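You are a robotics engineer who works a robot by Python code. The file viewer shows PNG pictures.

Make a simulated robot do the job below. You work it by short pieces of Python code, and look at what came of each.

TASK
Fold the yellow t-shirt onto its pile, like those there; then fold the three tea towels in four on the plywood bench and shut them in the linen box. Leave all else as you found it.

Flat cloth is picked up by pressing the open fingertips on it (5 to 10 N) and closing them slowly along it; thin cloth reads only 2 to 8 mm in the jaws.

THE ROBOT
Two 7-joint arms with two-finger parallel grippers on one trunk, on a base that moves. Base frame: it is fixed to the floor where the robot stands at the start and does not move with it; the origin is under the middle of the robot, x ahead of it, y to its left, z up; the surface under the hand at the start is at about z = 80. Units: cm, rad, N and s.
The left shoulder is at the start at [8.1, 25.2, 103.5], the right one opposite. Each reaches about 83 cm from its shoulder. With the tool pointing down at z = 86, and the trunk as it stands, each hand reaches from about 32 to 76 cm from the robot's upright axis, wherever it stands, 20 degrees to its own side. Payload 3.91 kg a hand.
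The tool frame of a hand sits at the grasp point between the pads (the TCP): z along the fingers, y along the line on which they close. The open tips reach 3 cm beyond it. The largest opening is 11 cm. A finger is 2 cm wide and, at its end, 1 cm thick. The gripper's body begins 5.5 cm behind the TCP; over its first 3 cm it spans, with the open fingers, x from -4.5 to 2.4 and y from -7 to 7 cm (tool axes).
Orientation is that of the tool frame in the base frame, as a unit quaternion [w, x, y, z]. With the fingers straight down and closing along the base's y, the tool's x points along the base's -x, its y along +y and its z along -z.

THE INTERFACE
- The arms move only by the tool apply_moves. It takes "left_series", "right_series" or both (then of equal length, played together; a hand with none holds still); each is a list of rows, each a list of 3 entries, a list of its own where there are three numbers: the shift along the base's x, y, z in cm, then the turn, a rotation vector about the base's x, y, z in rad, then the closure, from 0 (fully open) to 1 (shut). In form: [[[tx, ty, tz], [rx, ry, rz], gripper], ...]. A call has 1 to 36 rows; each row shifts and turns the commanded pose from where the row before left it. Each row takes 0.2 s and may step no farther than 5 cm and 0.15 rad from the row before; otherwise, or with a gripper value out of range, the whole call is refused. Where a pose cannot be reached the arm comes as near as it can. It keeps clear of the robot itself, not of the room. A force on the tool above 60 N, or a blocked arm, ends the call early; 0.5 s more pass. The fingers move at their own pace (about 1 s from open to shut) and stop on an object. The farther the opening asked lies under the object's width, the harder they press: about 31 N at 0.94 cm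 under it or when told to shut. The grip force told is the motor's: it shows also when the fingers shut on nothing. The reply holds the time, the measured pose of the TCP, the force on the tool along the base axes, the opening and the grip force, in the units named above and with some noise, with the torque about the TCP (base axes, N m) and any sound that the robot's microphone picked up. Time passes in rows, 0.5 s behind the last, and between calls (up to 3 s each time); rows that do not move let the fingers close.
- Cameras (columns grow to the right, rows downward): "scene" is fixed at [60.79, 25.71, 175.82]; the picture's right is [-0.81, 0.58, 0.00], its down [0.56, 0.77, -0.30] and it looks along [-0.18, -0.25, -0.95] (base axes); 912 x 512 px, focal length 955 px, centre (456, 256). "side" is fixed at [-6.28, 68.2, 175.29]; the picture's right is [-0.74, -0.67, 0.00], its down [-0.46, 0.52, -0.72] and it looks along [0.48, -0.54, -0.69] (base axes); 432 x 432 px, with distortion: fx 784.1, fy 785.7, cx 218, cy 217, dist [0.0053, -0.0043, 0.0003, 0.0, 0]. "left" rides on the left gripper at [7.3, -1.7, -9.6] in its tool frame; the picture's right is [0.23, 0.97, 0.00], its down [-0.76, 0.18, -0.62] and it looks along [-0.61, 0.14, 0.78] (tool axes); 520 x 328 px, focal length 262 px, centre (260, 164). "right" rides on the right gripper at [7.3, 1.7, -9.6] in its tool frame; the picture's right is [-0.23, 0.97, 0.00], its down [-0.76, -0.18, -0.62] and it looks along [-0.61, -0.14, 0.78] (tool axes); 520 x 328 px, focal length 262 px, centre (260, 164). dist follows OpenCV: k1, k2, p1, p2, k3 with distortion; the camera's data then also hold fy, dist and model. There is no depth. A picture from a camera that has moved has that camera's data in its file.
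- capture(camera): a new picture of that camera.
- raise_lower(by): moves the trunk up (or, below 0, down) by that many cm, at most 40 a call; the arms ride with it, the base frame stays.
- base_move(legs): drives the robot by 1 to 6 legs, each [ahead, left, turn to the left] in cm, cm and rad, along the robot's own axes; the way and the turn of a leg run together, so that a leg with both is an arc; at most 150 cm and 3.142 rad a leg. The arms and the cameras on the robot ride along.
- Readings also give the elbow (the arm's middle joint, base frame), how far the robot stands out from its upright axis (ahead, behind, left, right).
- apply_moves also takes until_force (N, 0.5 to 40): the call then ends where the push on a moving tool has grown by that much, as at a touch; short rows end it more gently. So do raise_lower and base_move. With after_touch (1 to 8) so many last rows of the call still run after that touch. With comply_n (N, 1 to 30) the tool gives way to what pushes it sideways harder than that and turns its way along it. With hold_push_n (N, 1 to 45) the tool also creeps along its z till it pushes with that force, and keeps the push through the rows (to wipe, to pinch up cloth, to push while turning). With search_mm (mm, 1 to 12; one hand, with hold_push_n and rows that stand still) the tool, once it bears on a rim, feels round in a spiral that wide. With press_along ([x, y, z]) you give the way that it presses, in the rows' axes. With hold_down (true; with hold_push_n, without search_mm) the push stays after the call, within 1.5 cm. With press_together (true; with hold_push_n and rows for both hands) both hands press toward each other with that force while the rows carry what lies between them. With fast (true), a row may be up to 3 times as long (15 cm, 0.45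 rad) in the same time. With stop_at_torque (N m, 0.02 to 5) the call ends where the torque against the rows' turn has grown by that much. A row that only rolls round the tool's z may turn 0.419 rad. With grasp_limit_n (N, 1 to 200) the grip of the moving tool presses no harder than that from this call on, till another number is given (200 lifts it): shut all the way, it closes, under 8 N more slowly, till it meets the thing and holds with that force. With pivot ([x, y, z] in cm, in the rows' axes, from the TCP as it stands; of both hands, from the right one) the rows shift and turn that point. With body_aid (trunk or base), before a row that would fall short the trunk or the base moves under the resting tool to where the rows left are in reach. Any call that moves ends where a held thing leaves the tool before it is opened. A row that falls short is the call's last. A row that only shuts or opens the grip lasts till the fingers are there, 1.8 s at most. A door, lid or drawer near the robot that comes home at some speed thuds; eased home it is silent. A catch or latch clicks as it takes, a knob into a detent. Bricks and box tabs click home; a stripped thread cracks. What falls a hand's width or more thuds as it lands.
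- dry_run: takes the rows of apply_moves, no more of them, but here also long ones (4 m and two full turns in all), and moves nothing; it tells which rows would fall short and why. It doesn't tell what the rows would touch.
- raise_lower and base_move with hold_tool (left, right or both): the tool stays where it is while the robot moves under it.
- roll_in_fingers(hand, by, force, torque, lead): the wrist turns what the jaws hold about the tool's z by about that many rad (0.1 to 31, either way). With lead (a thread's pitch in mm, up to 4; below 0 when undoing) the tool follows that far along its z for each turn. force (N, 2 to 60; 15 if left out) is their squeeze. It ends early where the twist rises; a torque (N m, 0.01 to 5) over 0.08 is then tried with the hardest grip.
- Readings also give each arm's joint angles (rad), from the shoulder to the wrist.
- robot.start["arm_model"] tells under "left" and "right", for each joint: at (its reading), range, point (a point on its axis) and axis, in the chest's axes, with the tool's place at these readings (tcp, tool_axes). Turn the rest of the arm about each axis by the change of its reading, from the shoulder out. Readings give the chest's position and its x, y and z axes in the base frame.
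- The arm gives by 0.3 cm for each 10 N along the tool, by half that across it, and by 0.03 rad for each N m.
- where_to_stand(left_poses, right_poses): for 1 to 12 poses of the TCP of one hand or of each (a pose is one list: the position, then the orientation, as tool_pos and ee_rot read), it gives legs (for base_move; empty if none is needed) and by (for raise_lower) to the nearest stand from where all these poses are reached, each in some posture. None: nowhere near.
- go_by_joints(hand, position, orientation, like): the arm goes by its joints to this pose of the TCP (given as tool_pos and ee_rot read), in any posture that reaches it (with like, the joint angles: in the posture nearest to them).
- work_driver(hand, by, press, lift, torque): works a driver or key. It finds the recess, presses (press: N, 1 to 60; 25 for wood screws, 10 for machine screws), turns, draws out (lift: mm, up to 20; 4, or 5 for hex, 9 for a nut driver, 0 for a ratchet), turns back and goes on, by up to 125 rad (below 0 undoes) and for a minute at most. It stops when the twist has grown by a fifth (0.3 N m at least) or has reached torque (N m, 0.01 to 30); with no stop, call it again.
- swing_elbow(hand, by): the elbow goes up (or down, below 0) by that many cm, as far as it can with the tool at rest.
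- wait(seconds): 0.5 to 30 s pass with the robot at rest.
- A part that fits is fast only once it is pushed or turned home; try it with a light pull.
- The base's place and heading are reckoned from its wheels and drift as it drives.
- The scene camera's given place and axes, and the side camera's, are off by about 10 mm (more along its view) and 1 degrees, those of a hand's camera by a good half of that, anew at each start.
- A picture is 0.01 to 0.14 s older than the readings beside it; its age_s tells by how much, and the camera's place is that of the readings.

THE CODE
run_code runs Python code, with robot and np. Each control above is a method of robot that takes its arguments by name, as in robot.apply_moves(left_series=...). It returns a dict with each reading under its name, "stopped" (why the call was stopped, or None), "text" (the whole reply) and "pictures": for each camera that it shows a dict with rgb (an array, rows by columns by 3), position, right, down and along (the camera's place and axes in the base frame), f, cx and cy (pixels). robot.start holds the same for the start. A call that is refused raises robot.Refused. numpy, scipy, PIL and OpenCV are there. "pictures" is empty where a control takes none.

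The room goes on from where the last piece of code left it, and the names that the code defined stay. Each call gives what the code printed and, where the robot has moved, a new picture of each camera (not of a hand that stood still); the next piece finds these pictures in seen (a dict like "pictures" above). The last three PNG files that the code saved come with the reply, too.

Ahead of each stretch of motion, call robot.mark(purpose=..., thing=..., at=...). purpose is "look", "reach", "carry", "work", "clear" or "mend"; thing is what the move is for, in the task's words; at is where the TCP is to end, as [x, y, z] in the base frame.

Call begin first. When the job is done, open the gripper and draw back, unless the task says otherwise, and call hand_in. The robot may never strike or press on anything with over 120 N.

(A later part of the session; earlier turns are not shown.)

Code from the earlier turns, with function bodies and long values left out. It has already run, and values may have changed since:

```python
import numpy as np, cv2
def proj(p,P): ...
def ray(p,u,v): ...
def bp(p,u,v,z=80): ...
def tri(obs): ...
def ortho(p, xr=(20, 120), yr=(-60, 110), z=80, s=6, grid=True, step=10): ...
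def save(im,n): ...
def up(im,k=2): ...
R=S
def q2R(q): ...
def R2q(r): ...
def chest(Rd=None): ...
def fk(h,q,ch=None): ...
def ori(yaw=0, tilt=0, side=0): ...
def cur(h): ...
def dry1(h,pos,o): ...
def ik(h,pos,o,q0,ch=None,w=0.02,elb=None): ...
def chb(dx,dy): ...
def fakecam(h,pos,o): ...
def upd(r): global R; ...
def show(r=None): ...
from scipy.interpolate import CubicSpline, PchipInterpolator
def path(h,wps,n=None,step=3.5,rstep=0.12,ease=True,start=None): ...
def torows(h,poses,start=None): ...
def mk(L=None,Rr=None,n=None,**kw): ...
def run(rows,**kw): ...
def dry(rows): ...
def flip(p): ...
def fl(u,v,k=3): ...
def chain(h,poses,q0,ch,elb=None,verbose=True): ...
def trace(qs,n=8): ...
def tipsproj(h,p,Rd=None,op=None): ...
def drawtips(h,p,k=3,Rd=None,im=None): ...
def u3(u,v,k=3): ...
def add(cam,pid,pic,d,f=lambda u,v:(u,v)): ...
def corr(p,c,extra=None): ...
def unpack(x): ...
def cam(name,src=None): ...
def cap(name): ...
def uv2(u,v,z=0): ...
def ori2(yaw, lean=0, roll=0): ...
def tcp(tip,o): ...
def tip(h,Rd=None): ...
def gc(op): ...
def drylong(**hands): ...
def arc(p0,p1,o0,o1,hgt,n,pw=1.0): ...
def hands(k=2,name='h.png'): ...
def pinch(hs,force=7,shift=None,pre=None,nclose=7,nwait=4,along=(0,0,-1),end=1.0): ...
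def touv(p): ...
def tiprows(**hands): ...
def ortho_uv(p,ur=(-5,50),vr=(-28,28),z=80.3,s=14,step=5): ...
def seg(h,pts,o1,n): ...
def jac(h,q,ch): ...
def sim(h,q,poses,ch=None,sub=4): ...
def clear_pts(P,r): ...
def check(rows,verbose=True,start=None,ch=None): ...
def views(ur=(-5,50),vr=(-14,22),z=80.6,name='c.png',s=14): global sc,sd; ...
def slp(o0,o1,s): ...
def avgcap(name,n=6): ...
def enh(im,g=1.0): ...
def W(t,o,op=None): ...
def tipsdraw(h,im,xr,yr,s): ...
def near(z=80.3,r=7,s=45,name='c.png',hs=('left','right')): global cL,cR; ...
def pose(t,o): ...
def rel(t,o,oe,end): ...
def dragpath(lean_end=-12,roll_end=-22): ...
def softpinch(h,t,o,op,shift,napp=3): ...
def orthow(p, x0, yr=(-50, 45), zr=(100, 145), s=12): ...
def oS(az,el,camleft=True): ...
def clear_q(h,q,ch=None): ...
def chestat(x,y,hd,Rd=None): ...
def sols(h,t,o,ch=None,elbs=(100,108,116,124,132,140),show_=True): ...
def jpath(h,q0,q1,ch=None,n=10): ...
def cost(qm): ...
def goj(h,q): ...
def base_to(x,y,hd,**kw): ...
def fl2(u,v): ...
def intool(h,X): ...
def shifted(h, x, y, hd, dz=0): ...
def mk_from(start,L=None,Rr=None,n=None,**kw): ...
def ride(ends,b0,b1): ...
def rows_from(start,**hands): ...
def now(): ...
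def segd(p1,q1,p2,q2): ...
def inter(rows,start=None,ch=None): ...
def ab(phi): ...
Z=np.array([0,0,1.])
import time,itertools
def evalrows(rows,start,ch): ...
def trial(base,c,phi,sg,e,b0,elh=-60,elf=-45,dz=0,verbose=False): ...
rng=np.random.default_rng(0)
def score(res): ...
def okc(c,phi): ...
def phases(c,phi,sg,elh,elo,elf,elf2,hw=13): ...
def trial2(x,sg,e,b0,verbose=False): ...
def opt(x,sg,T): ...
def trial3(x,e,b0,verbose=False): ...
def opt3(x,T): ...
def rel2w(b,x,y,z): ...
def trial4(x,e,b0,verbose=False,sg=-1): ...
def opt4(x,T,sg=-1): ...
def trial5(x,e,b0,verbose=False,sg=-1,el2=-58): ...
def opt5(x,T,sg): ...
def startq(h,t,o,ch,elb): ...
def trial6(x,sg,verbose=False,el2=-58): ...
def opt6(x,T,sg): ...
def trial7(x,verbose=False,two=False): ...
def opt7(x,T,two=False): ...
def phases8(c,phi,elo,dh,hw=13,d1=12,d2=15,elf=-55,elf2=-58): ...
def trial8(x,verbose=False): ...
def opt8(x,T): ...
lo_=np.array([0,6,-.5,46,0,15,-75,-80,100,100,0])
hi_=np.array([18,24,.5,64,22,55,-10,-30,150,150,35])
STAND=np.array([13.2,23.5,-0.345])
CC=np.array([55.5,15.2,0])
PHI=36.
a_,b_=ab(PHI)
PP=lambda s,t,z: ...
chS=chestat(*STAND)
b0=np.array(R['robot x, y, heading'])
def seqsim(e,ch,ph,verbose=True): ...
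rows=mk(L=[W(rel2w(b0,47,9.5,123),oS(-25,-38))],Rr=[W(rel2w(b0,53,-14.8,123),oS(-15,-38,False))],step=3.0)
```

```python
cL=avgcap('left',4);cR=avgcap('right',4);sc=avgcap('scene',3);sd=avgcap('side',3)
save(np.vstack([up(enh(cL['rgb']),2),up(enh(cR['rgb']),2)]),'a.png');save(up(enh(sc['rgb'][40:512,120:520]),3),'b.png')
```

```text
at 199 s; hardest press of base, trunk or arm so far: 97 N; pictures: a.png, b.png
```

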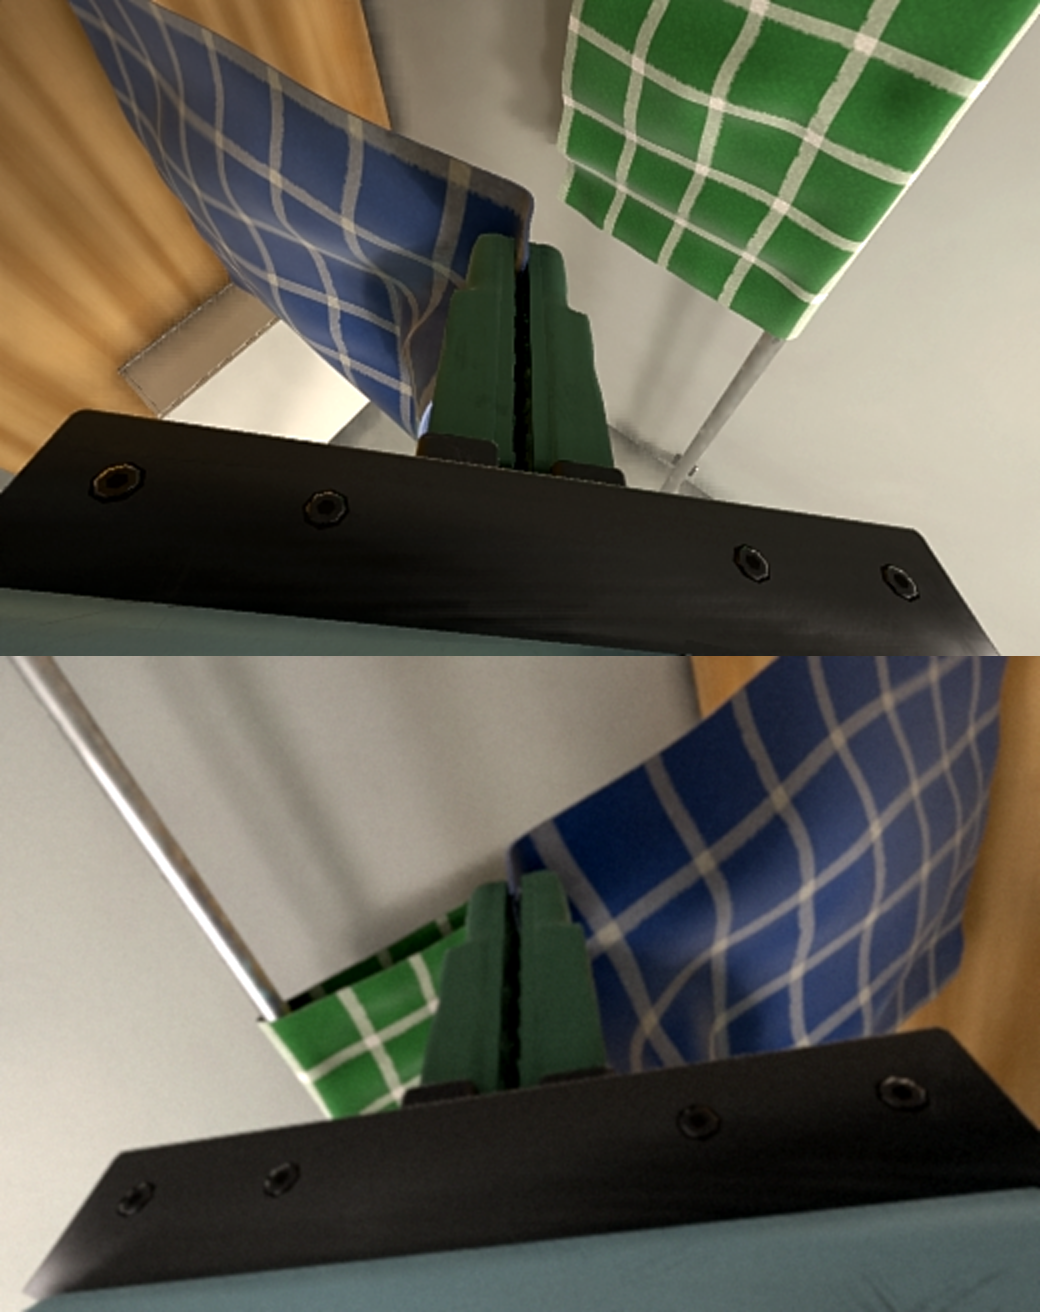

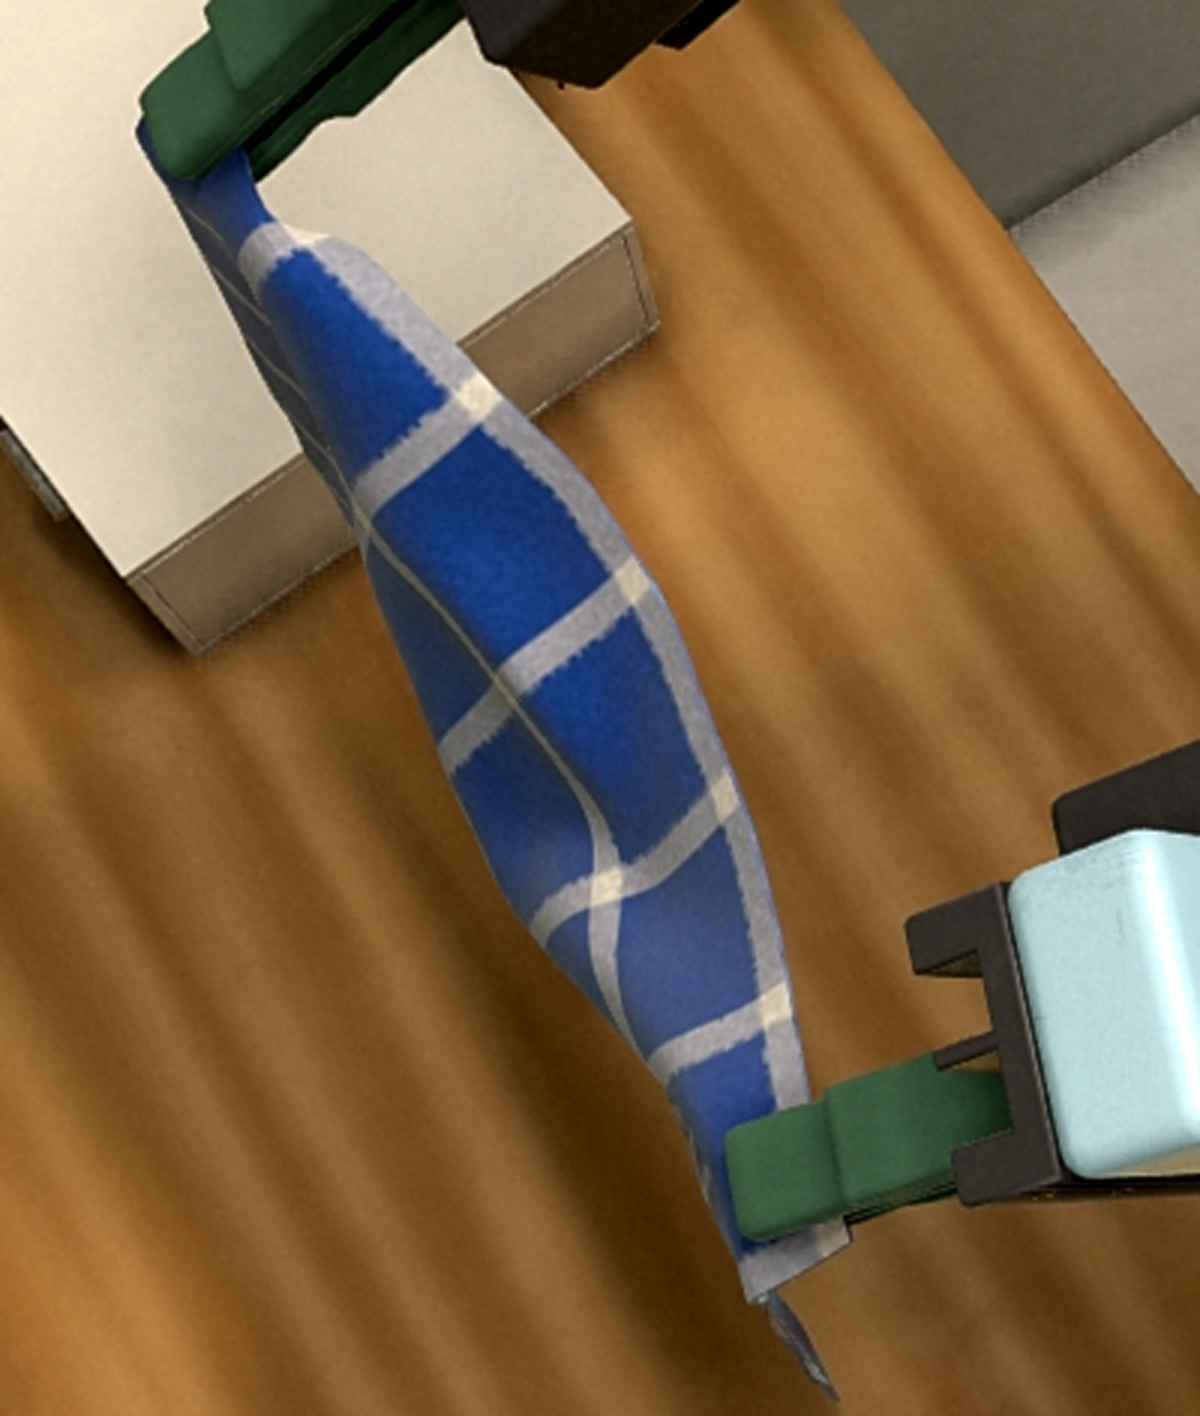

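```python
S3=lambda u,v:(120+(u-1)/3,40+(v-1)/3)
print(tri([(sc,*S3(836,1401)),(cR,479.5,154)]))
print(tri([(sc,*S3(836,1401)),(cR,481,135)]))
pts=[bp(sc,*S3(u,v),z) for u,v,z in[(310,235,122),(477,396,122),(632,580,122),(722,803,122.5),(775,1005,123.3),(849,1240,124)]]
print(np.round(pts,1),np.round(np.linalg.norm(np.diff(pts,axis=0),axis=1),2))
for h in('left','right'):
    uv,d=proj(sc,np.array([tip(h)]));print(h,(uv[0]-[120,40])*3+1)
save(up(enh(cR['rgb'][0:200,360:520]),6),'a.png');save(up(enh(sd['rgb'][60:280,80:220]),5),'b.png')
```

```text
(array([62.7 , 17.65, 84.69]), [0.53, 0.53])
(array([63.42, 16.9 , 80.39]), [1.27, 1.27])
[[ 57.   -4.7 122. ]
 [ 56.1   0.4 122. ]
 [ 55.8   5.6 122. ]
 [ 56.9  10.6 122.5]
 [ 58.4  14.7 123.3]
 [ 59.7  19.1 124. ]] [5.19 5.21 5.18 4.35 4.69]
left [ 728.29 1168.19]
right [160.65 118.03]
at 199 s; hardest press of base, trunk or arm so far: 97 N; pictures: a.png, b.png
```

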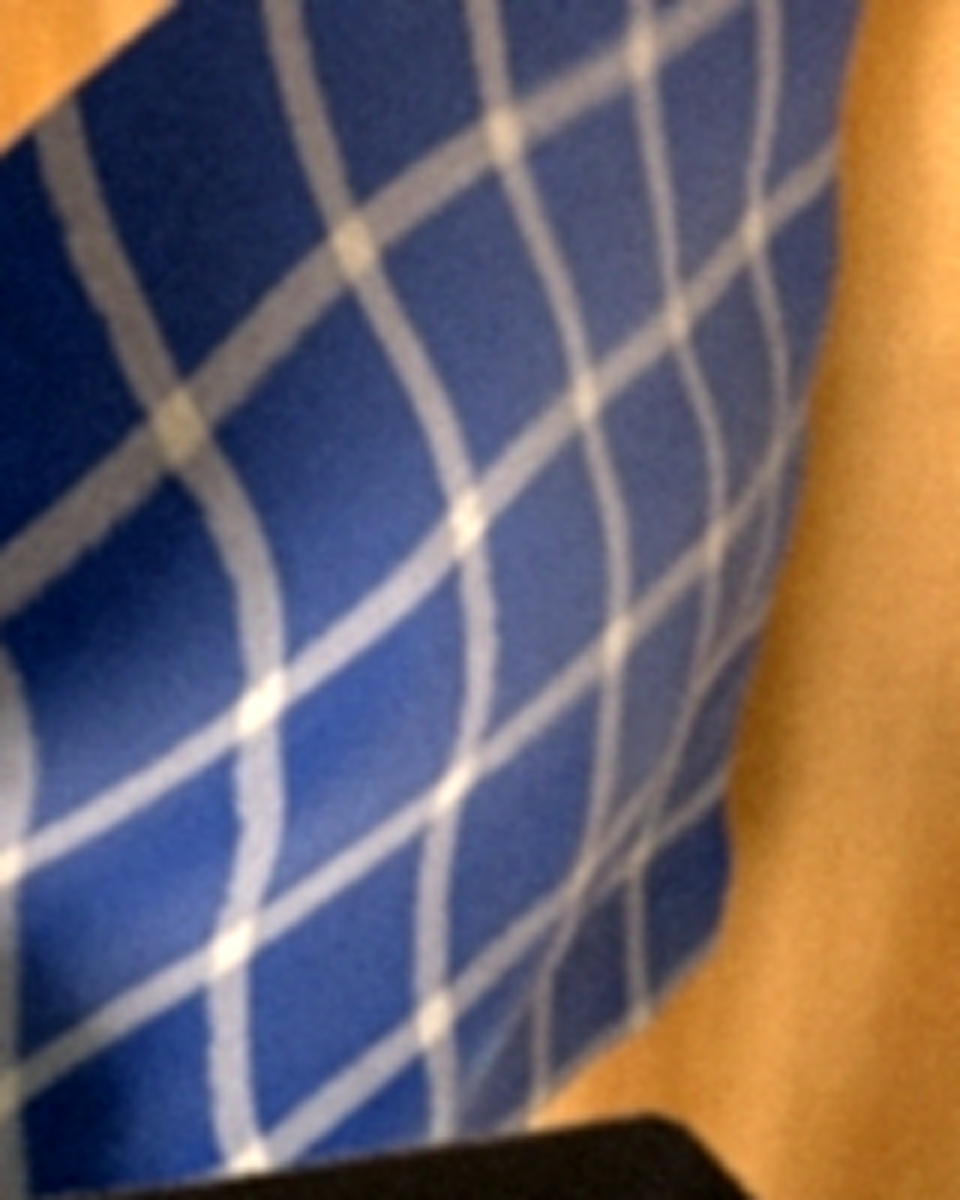

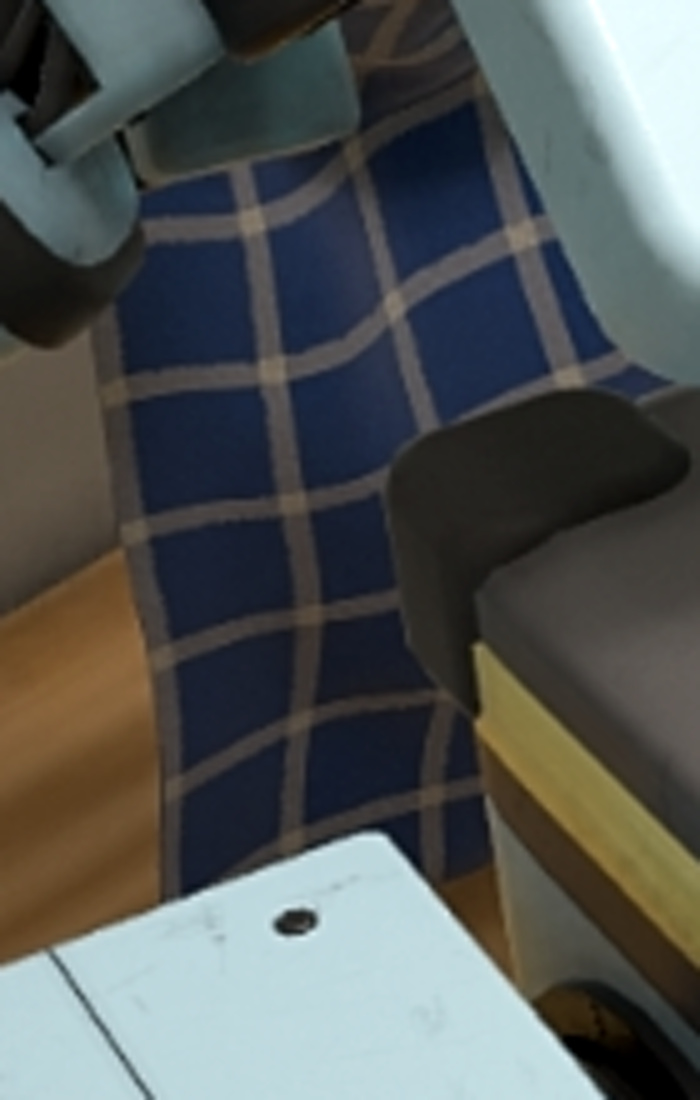

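```python
def phases9(c,phi,elo,dh,elh,hw=13.2,d1=12,d2=15,elf=-55,elf2=-58):
    a,b=ab(phi);c=np.array([c[0],c[1],0.]);P=lambda s,t,z:c+a*s+b*t+Z*z;az2=phi-90
    return [('hang',[W(P(-11,hw,119.5),oS(phi-dh,elh))],[W(P(-11,-hw,119.5),oS(phi-20,-45,False))]),
     ('out',[W(P(12.5,hw,97.5),oS(phi-15,elo))],[W(P(12.5,-hw,97.5),oS(phi-d1,elo,False))]),
     ('back',[W(P(0,hw,93.8),oS(phi-d1,(elo+elf)/2)),W(P(-8.3,hw,82.3),oS(phi-d1,elf))],[W(P(0,-hw,93.8),oS(phi-d1,(elo+elf)/2,False)),W(P(-8.3,-hw,82.3),oS(phi-d1,elf,False))]),
     ('pre2',[W(P(4.5,0,90),oS((phi+az2)/2,-75)),W(P(7.7,-13.5,81),oS(az2,-90))],[W(P(-9,-13,90),oS((phi+az2)/2,-75,False)),W(P(-7.7,-13.5,81),oS(az2,-90,False))]),
     ('fold2',[W(P(7.7,0,93),oS(az2+d2/2,(elf2-90)/2)),W(P(7.7,13.5,83),oS(az2+d2,elf2))],[W(P(-7.7,0,93),oS(az2+d2/2,(elf2-90)/2,False)),W(P(-7.7,13.5,83),oS(az2+d2,elf2,False))])]
def trial9(x,verbose=False,e=None,ch=None):
    c=x[:2];phi,elo,dh,elh=x[2:6];e=e or now();ch=ch or chest();res=[];a,b=ab(phi);cc=np.array([c[0],c[1],0.]);s=0
    for nm,L,Rr in phases9(c,phi,elo,dh,elh):
        r=mk_from(e,L=L,Rr=Rr,step=6,rstep=0.25);m,e=evalrows(r,e,ch);res.append((nm,m))
        w=fk('left',e['left'][2],ch)[2][5];wx=(w-ch[0])@np.array([np.cos(-.344),np.sin(-.344),0])
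        s+=min(0,wx-22)*0.5
        if verbose: print(nm,m,[np.round(v[2],2) for v in e.values()],round(wx))
    s+=sum(min(0,m['clr'][0]-3.5)*0.5+min(0,m['ff']-14.5)*0.5+min(0,m['lim']-0.12)*8*(n!='hang')-m['err'] for n,m in res)
    Pc=np.array([cc+a*s_+b*t for s_ in(-10.5,12) for t in(-15,15)])
    s+=2*(min(0,Pc[:,0].min()-37)+min(0,Pc[:,1].min()+11)+min(0,36-Pc[:,1].max()))
    return s
lo_=np.array([50,5,15,-75,0,-85]);hi_=np.array([64,22,50,-30,45,-10])
x=np.array([58,15,33,-45,25,-60.]);s=trial9(x);t=time.time()
while time.time()-t<60 and s<-0.05:
    y=np.clip(x+np.array([1,1,3,6,6,8])*rng.normal(size=6)*(rng.random(6)<0.5),lo_,hi_);s2=trial9(y)
    if s2>s: x,s=y,s2
print(s,x);trial9(x,True);x9=x
```

```text
-1.3125943415341308 [ 57.56  15.43  49.19 -30.     0.   -54.12]
hang {'err': np.float64(0.0), 'clr': (9.5, 'relb/Rwall'), 'ff': np.float64(20.9), 'lim': 0.02} [array([ 2.36, -0.07, -1.6 ,  1.86,  2.07, -1.97,  1.49]), array([ 1.47,  0.58, -0.82,  1.9 ,  1.24, -1.44, -1.29])] 23
out {'err': np.float64(0.0), 'clr': (4.6, 'rbody/green'), 'ff': np.float64(21.9), 'lim': 0.06} [array([ 2.05,  0.11, -2.43,  2.27,  1.19, -1.82,  1.56]), array([ 1.17,  0.06, -1.08,  1.19,  0.95, -0.65, -1.68])] 25
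back {'err': np.float64(0.0), 'clr': (3.9, 'rcam/box'), 'ff': np.float64(24.4), 'lim': 0.18} [array([ 1.64, -0.2 , -2.25,  1.81,  1.24, -1.6 ,  1.58]), array([ 1.02,  0.46, -1.17,  1.46,  1.  , -0.9 , -1.71])] 22
pre2 {'err': np.float64(0.0), 'clr': (3.5, 'lwr/green'), 'ff': np.float64(15.4), 'lim': 0.34} [array([ 1.53, -0.01, -2.01,  0.54,  1.82, -1.14, -1.39]), array([ 1.16,  0.03, -1.06,  0.93,  0.81, -1.53, -0.46])] 60
fold2 {'err': np.float64(0.0), 'clr': (3.3, 'lwr/green'), 'ff': np.float64(15.4), 'lim': 0.03} [array([ 1.64,  0.74, -2.37,  2.32,  0.21, -1.22,  0.42]), array([ 0.93,  0.04, -1.68,  1.91,  0.18, -1.9 ,  0.25])] 23
at 199 s; hardest press of base, trunk or arm so far: 97 N; pictures: none, as the robot has not moved
```

```python
CC=np.array([57.5,15.2,0]);PHI=48.;a_,b_=ab(PHI);HW=13.15
def pairpath(c0,ph0,hw0,c1,ph1,hw1,oL1,oR1,n):
    oL0=cur('left')[1];oR0=cur('right')[1];L=[];Rr=[]
    for i in range(1,n+1):
        s=i/n;s=s-0.55*np.sin(2*np.pi*s)/(2*np.pi)
        c=c0*(1-s)+c1*s;a,b=ab(ph0*(1-s)+ph1*s);hw=hw0*(1-s)+hw1*s
        L.append((c+b*hw,slp(oL0,oL1,s)));Rr.append((c-b*hw,slp(oR0,oR1,s)))
    return L,Rr
def pairnow():
    l,r=tip('left'),tip('right');d=l-r
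    return (l+r)/2,np.degrees(np.arctan2(d[1],d[0]))-90,np.linalg.norm(d)/2
L,Rr=pairpath(*pairnow(),PP(-11.8,0,120.2),PHI,HW,oS(PHI-4,-54),oS(PHI-15,-48,False),14)
rows=tiprows(left=L,right=Rr)
w=check(rows);inter(rows)
if w>1.5 and dry(rows):
    robot.mark(purpose='carry',thing='blue tea towel',at=list(map(float,PP(-11.8,0,122))))
    run(rows);print(R['left_opening'],R['right_opening'],R['stopped'],R['left_joint angles'],R['right_joint angles'],tip('left'),tip('right'),R['left_force'],R['right_force'])
```

```text
left clear {} elbow end [ 47.33  31.65 143.03] zmin 122.9 maxerr 0.0 q [ 2.38 -0.09 -1.57  1.87  2.05 -1.98  1.43]
right clear {} elbow end [ 27.87 -26.31 118.32] zmin 118.3 maxerr 0.0 q [ 1.49  0.59 -0.8   1.86  1.33 -1.5  -1.38]
arm-arm: fore-fore 23.5 fore-hand 23.4 hand-hand 23.4
14 rows: every row is in reach
0.19 0.25 None [2.517, -0.094, -1.674, 1.873, 2.128, -1.847, 1.344] [1.487, 0.581, -0.798, 1.862, 1.332, -1.499, -1.381] [ 39.71  15.23 120.25] [ 59.3   -2.32 120.24] [0.1, 0.2, -0.4] [-0.4, 0.4, -0.9]
at 202 s; hardest press of base, trunk or arm so far: 97 N; pictures: scene, right, left, side
```

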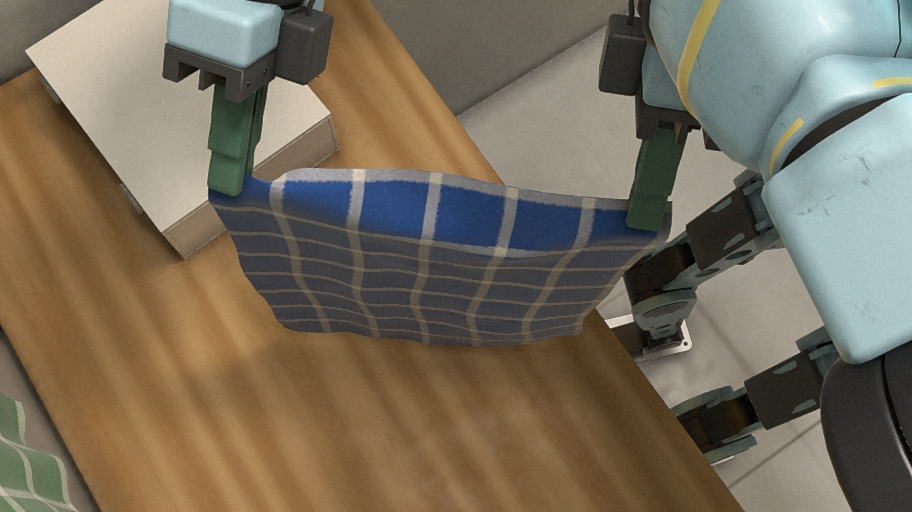

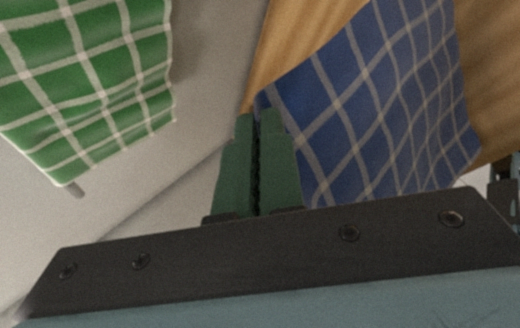

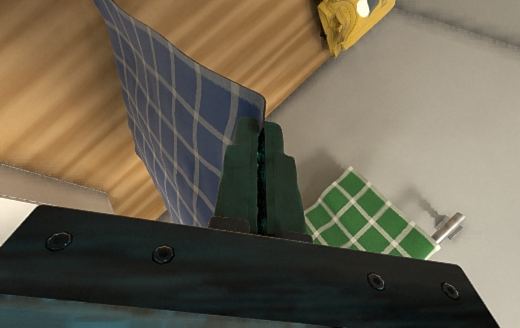

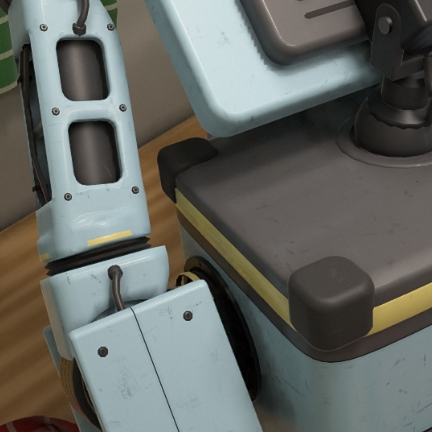

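```python
def spline(pts,step):
    Pp=np.array(pts,float);d=np.concatenate([[0],np.cumsum(np.linalg.norm(np.diff(Pp[:,:2],axis=0),axis=1))]);n=int(np.ceil(d[-1]/step))
    s=np.arange(1,n+1)/n;s=s-0.35*np.sin(2*np.pi*s)/(2*np.pi)
    return PchipInterpolator(d,Pp)(s*d[-1])
# s, z, left az offset, left el, right az offset, right el
K=spline([(-11.8,120.2,-4,-54,-15,-48),(-9.5,117.4,-5,-53,-15,-48),(2,106.8,-10,-45,-13,-42),(12.3,97.7,-15,-38,-12,-36)],2.3)
K2=spline([(12.3,97.7,-15,-38,-12,-36),(6,96.6,-14,-42,-12,-40),(0,93.6,-12,-47,-12,-46),(-4,90,-12,-51,-12,-50),(-6.2,87,-12,-53,-12,-53)],2.2)
K=np.vstack([K,K2])
L=[(PP(k[0],HW,k[1]),oS(PHI+k[2],k[3])) for k in K];Rr=[(PP(k[0],-HW,k[1]),oS(PHI+k[4],k[5],False)) for k in K]
rows=tiprows(left=L,right=Rr)
w=check(rows);inter(rows)
if w>1.5 and dry(rows):
    robot.mark(purpose='work',thing='blue tea towel',at=list(map(float,PP(-8.3,0,85))))
    run(rows);print(R['left_opening'],R['right_opening'],R['stopped'],R['left_joint angles'],R['right_joint angles'],tip('left'),tip('right'),R['left_force'],R['right_force'])
```

```text
left clear {} elbow end [ 50.74  26.61 124.77] zmin 124.8 maxerr 0.0 q [ 1.84 -0.22 -2.28  1.95  1.37 -1.52  1.61]
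right clear {'green': (3.8, 'body')} elbow end [ 25.32 -20.78 104.79] zmin 104.8 maxerr 0.0 q [ 1.05  0.45 -1.12  1.54  0.97 -0.98 -1.63]
arm-arm: fore-fore 23.6 fore-hand 23.5 hand-hand 23.5
26 rows: every row is in reach
0.19 0.25 None [1.766, -0.152, -2.22, 1.951, 1.302, -1.62, 1.593] [1.051, 0.452, -1.119, 1.539, 0.974, -0.979, -1.635] [43.58 19.38 86.95] [63.13  1.76 87.  ] [0.0, 0.3, 0.5] [0.0, 0.3, -1.0]
at 209 s; hardest press of base, trunk or arm so far: 97 N; pictures: scene, right, left, side
```

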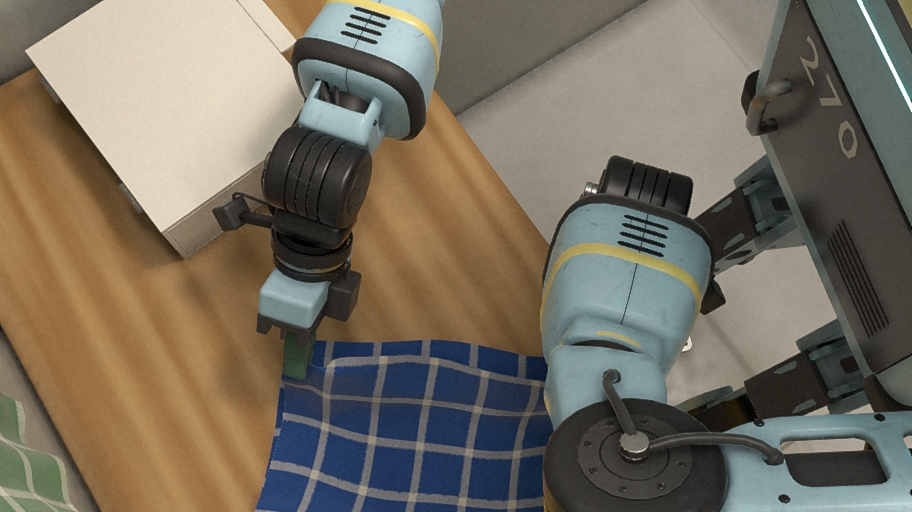

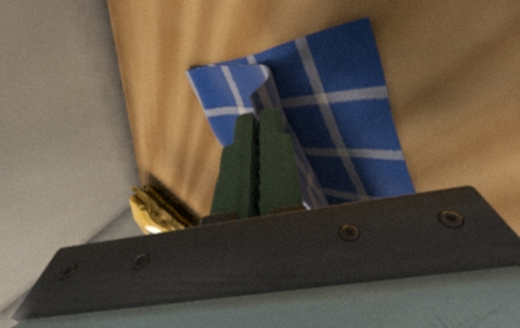

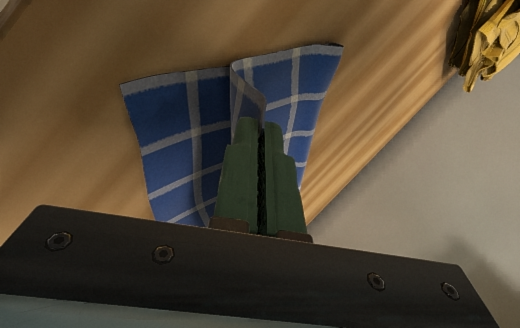

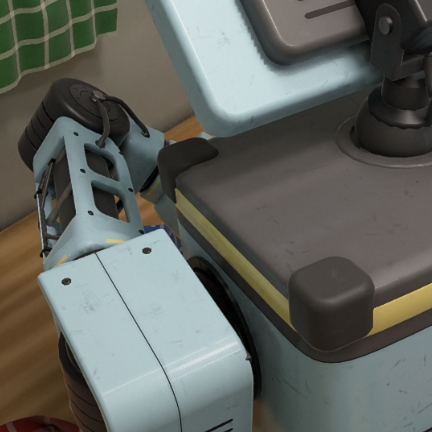

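```python
def st(X):
    d=np.asarray(X)-CC;return np.round([d@a_,d@b_,np.asarray(X)[2]],2)
def ortho_st(p,sr=(-16,16),tr=(-20,20),z=80.3,s=20,step=5):
    ss=np.arange(sr[1],sr[0],-1/s);ts=np.arange(tr[1],tr[0],-1/s);S,T=np.meshgrid(ss,ts,indexing='ij')
    X=CC+S[...,None]*a_+T[...,None]*b_+Z*z;uv,d=proj(p,X);uv[d<=0]=-10
    im=cv2.remap(np.ascontiguousarray(p['rgb']),uv[...,0].astype('f4'),uv[...,1].astype('f4'),cv2.INTER_LINEAR);im=enh(im);ov=im.copy()
    for v in range(int(np.ceil(sr[0]/step))*step,int(sr[1])+1,step): cv2.line(ov,(0,int((sr[1]-v)*s)),(im.shape[1],int((sr[1]-v)*s)),(0,255,255),1)
    for v in range(int(np.ceil(tr[0]/step))*step,int(tr[1])+1,step): cv2.line(ov,(int((tr[1]-v)*s),0),(int((tr[1]-v)*s),im.shape[0]),(0,255,255),1)
    im=cv2.addWeighted(ov,0.3,im,0.7,0)
    for v in range(int(np.ceil(sr[0]/step))*step,int(sr[1])+1,step): cv2.putText(im,str(v),(2,int((sr[1]-v)*s)-2),0,0.45,(0,255,255),1)
    for v in range(int(np.ceil(tr[0]/step))*step,int(tr[1])+1,step): cv2.putText(im,str(v),(int((tr[1]-v)*s)+2,12),0,0.45,(0,255,255),1)
    return im
def three(z=80.3,sr=(-16,16),tr=(-20,20),s=20,name='c.png',raw=True):
    global cL,cR,sc
    cL=avgcap('left',4);cR=avgcap('right',4);sc=avgcap('scene',3)
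    ims=[ortho_st(p,sr,tr,z,s) for p in(cL,cR,sc)]
    save(np.vstack([np.hstack(ims[:2]),np.hstack([ims[2],np.zeros_like(ims[2])])]),name)
    if raw: save(np.vstack([up(enh(cL['rgb']),2),up(enh(cR['rgb']),2)]),'h.png')
three()
print('L corner',st(bp(cL,121,85,80.2)),'L fold',st(bp(cL,343,45,80.7)),'R corner',st(bp(cR,368,17,80.2)),'R fold',st(bp(cR,187,70,80.7)))
```

```text
L corner [-11.19  14.13  80.2 ] L fold [ 7.89 13.28 80.7 ] R corner [-10.09 -15.62  80.2 ] R fold [  7.65 -16.15  80.7 ]
at 209 s; hardest press of base, trunk or arm so far: 97 N; pictures: c.png, h.png
```

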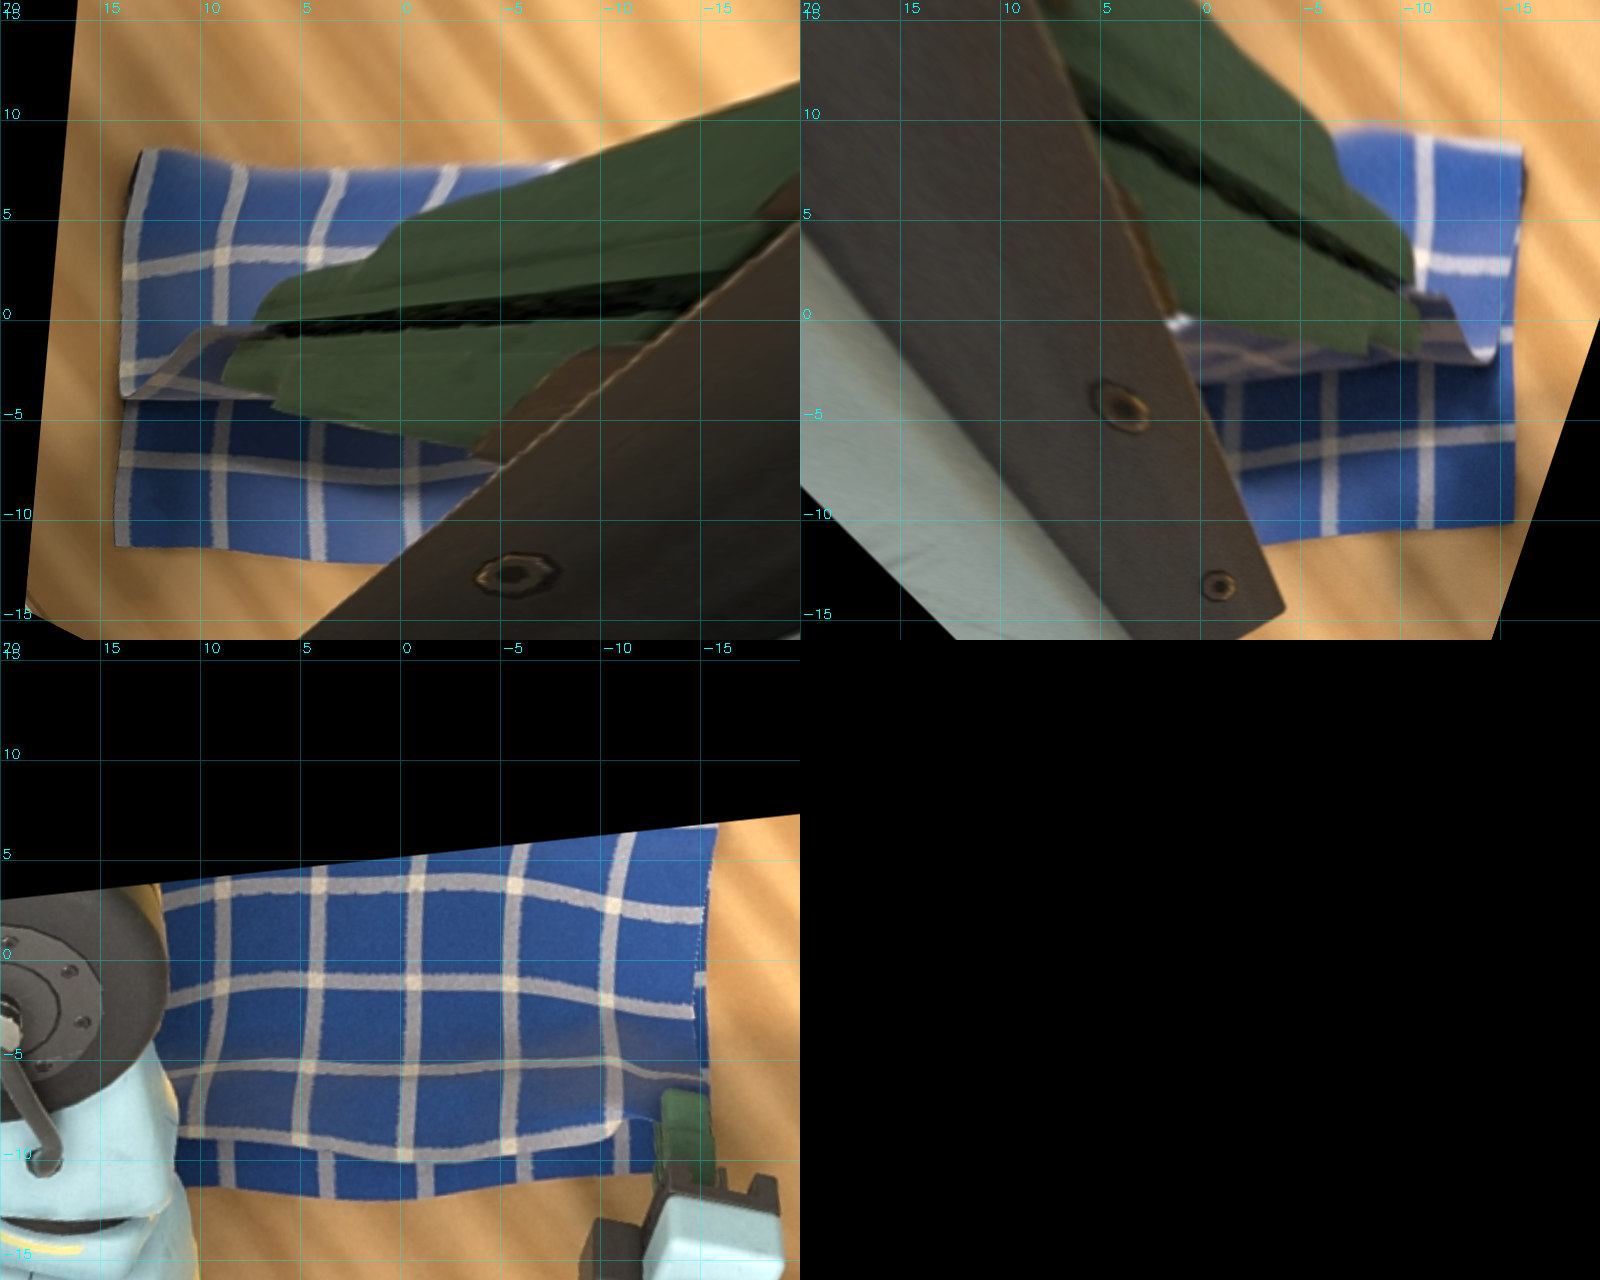

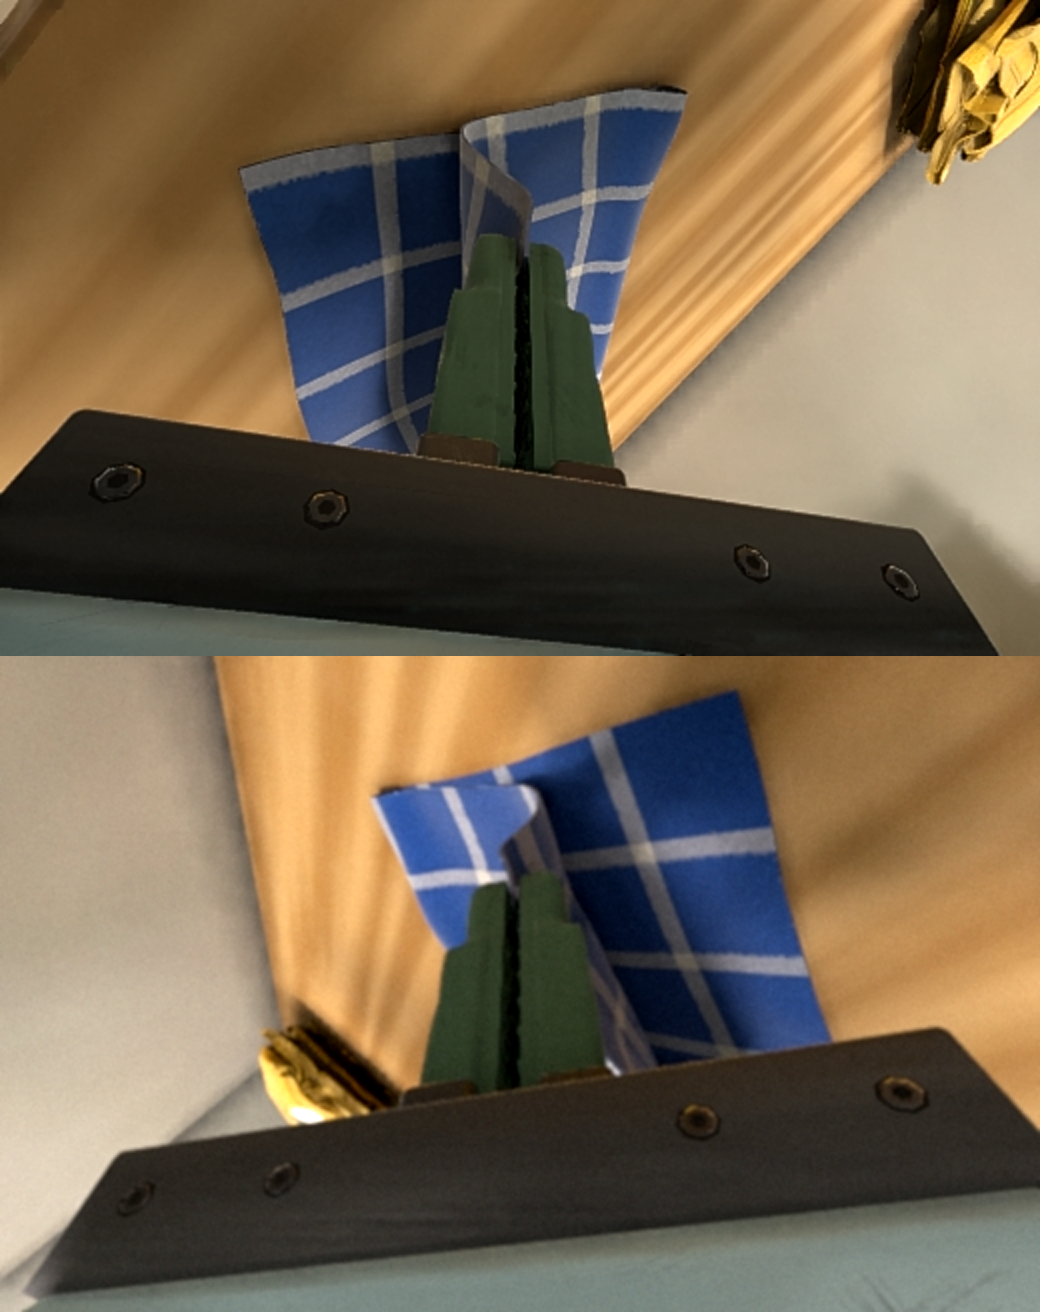

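```python
KL=spline([(-6.2,87,-12,-53),(-2.5,92.5,-12,-49),(3,95.6,-13,-44),(9,95.8,-14,-40)],2.6)
KL=np.vstack([KL,spline([(9,95.8,-14,-40),(4,91.6,-13,-43),(0,88.5,-12,-46),(-4.5,85.4,-12,-49),(-8.4,83.0,-12,-50)],2.1)])
n=len(KL);wgt=np.minimum(1,np.arange(1,n+1)/7)
L=[(PP(k[0],HW-0.5*w_,k[1]),oS(PHI+k[2],k[3])) for k,w_ in zip(KL,wgt)]
Rr=[(PP(k[0]+2.0*w_,-HW-0.55*w_,k[1]-0.0*w_),oS(PHI-12,k[3],False)) for k,w_ in zip(KL,wgt)]
rows=tiprows(left=L,right=Rr)
w=check(rows);inter(rows)
if w>1.5 and dry(rows):
    robot.mark(purpose='mend',thing='blue tea towel',at=list(map(float,PP(-8.3,0,85))))
    run(rows);print(R['left_opening'],R['right_opening'],R['stopped'],st(tip('left')),st(tip('right')))
    three()
```

```text
left clear {'bench': (5.0, 'body')} elbow end [ 49.36  25.77 118.29] zmin 118.3 maxerr 0.0 q [ 1.64 -0.26 -2.27  1.77  1.27 -1.65  1.58]
right clear {'bench': (5.0, 'body'), 'box': (4.1, 'cam'), 'green': (4.9, 'body')} elbow end [ 24.2  -20.12 103.23] zmin 103.2 maxerr 0.0 q [ 0.98  0.45 -1.13  1.45  0.98 -0.83 -1.72]
arm-arm: fore-fore 23.6 fore-hand 23.6 hand-hand 25.9
19 rows: every row is in reach
0.19 0.25 None [-8.41 12.62 83.11] [ -6.47 -13.72  83.02]
at 213 s; hardest press of base, trunk or arm so far: 97 N; pictures: scene, right, left, side, c.png, h.png
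```

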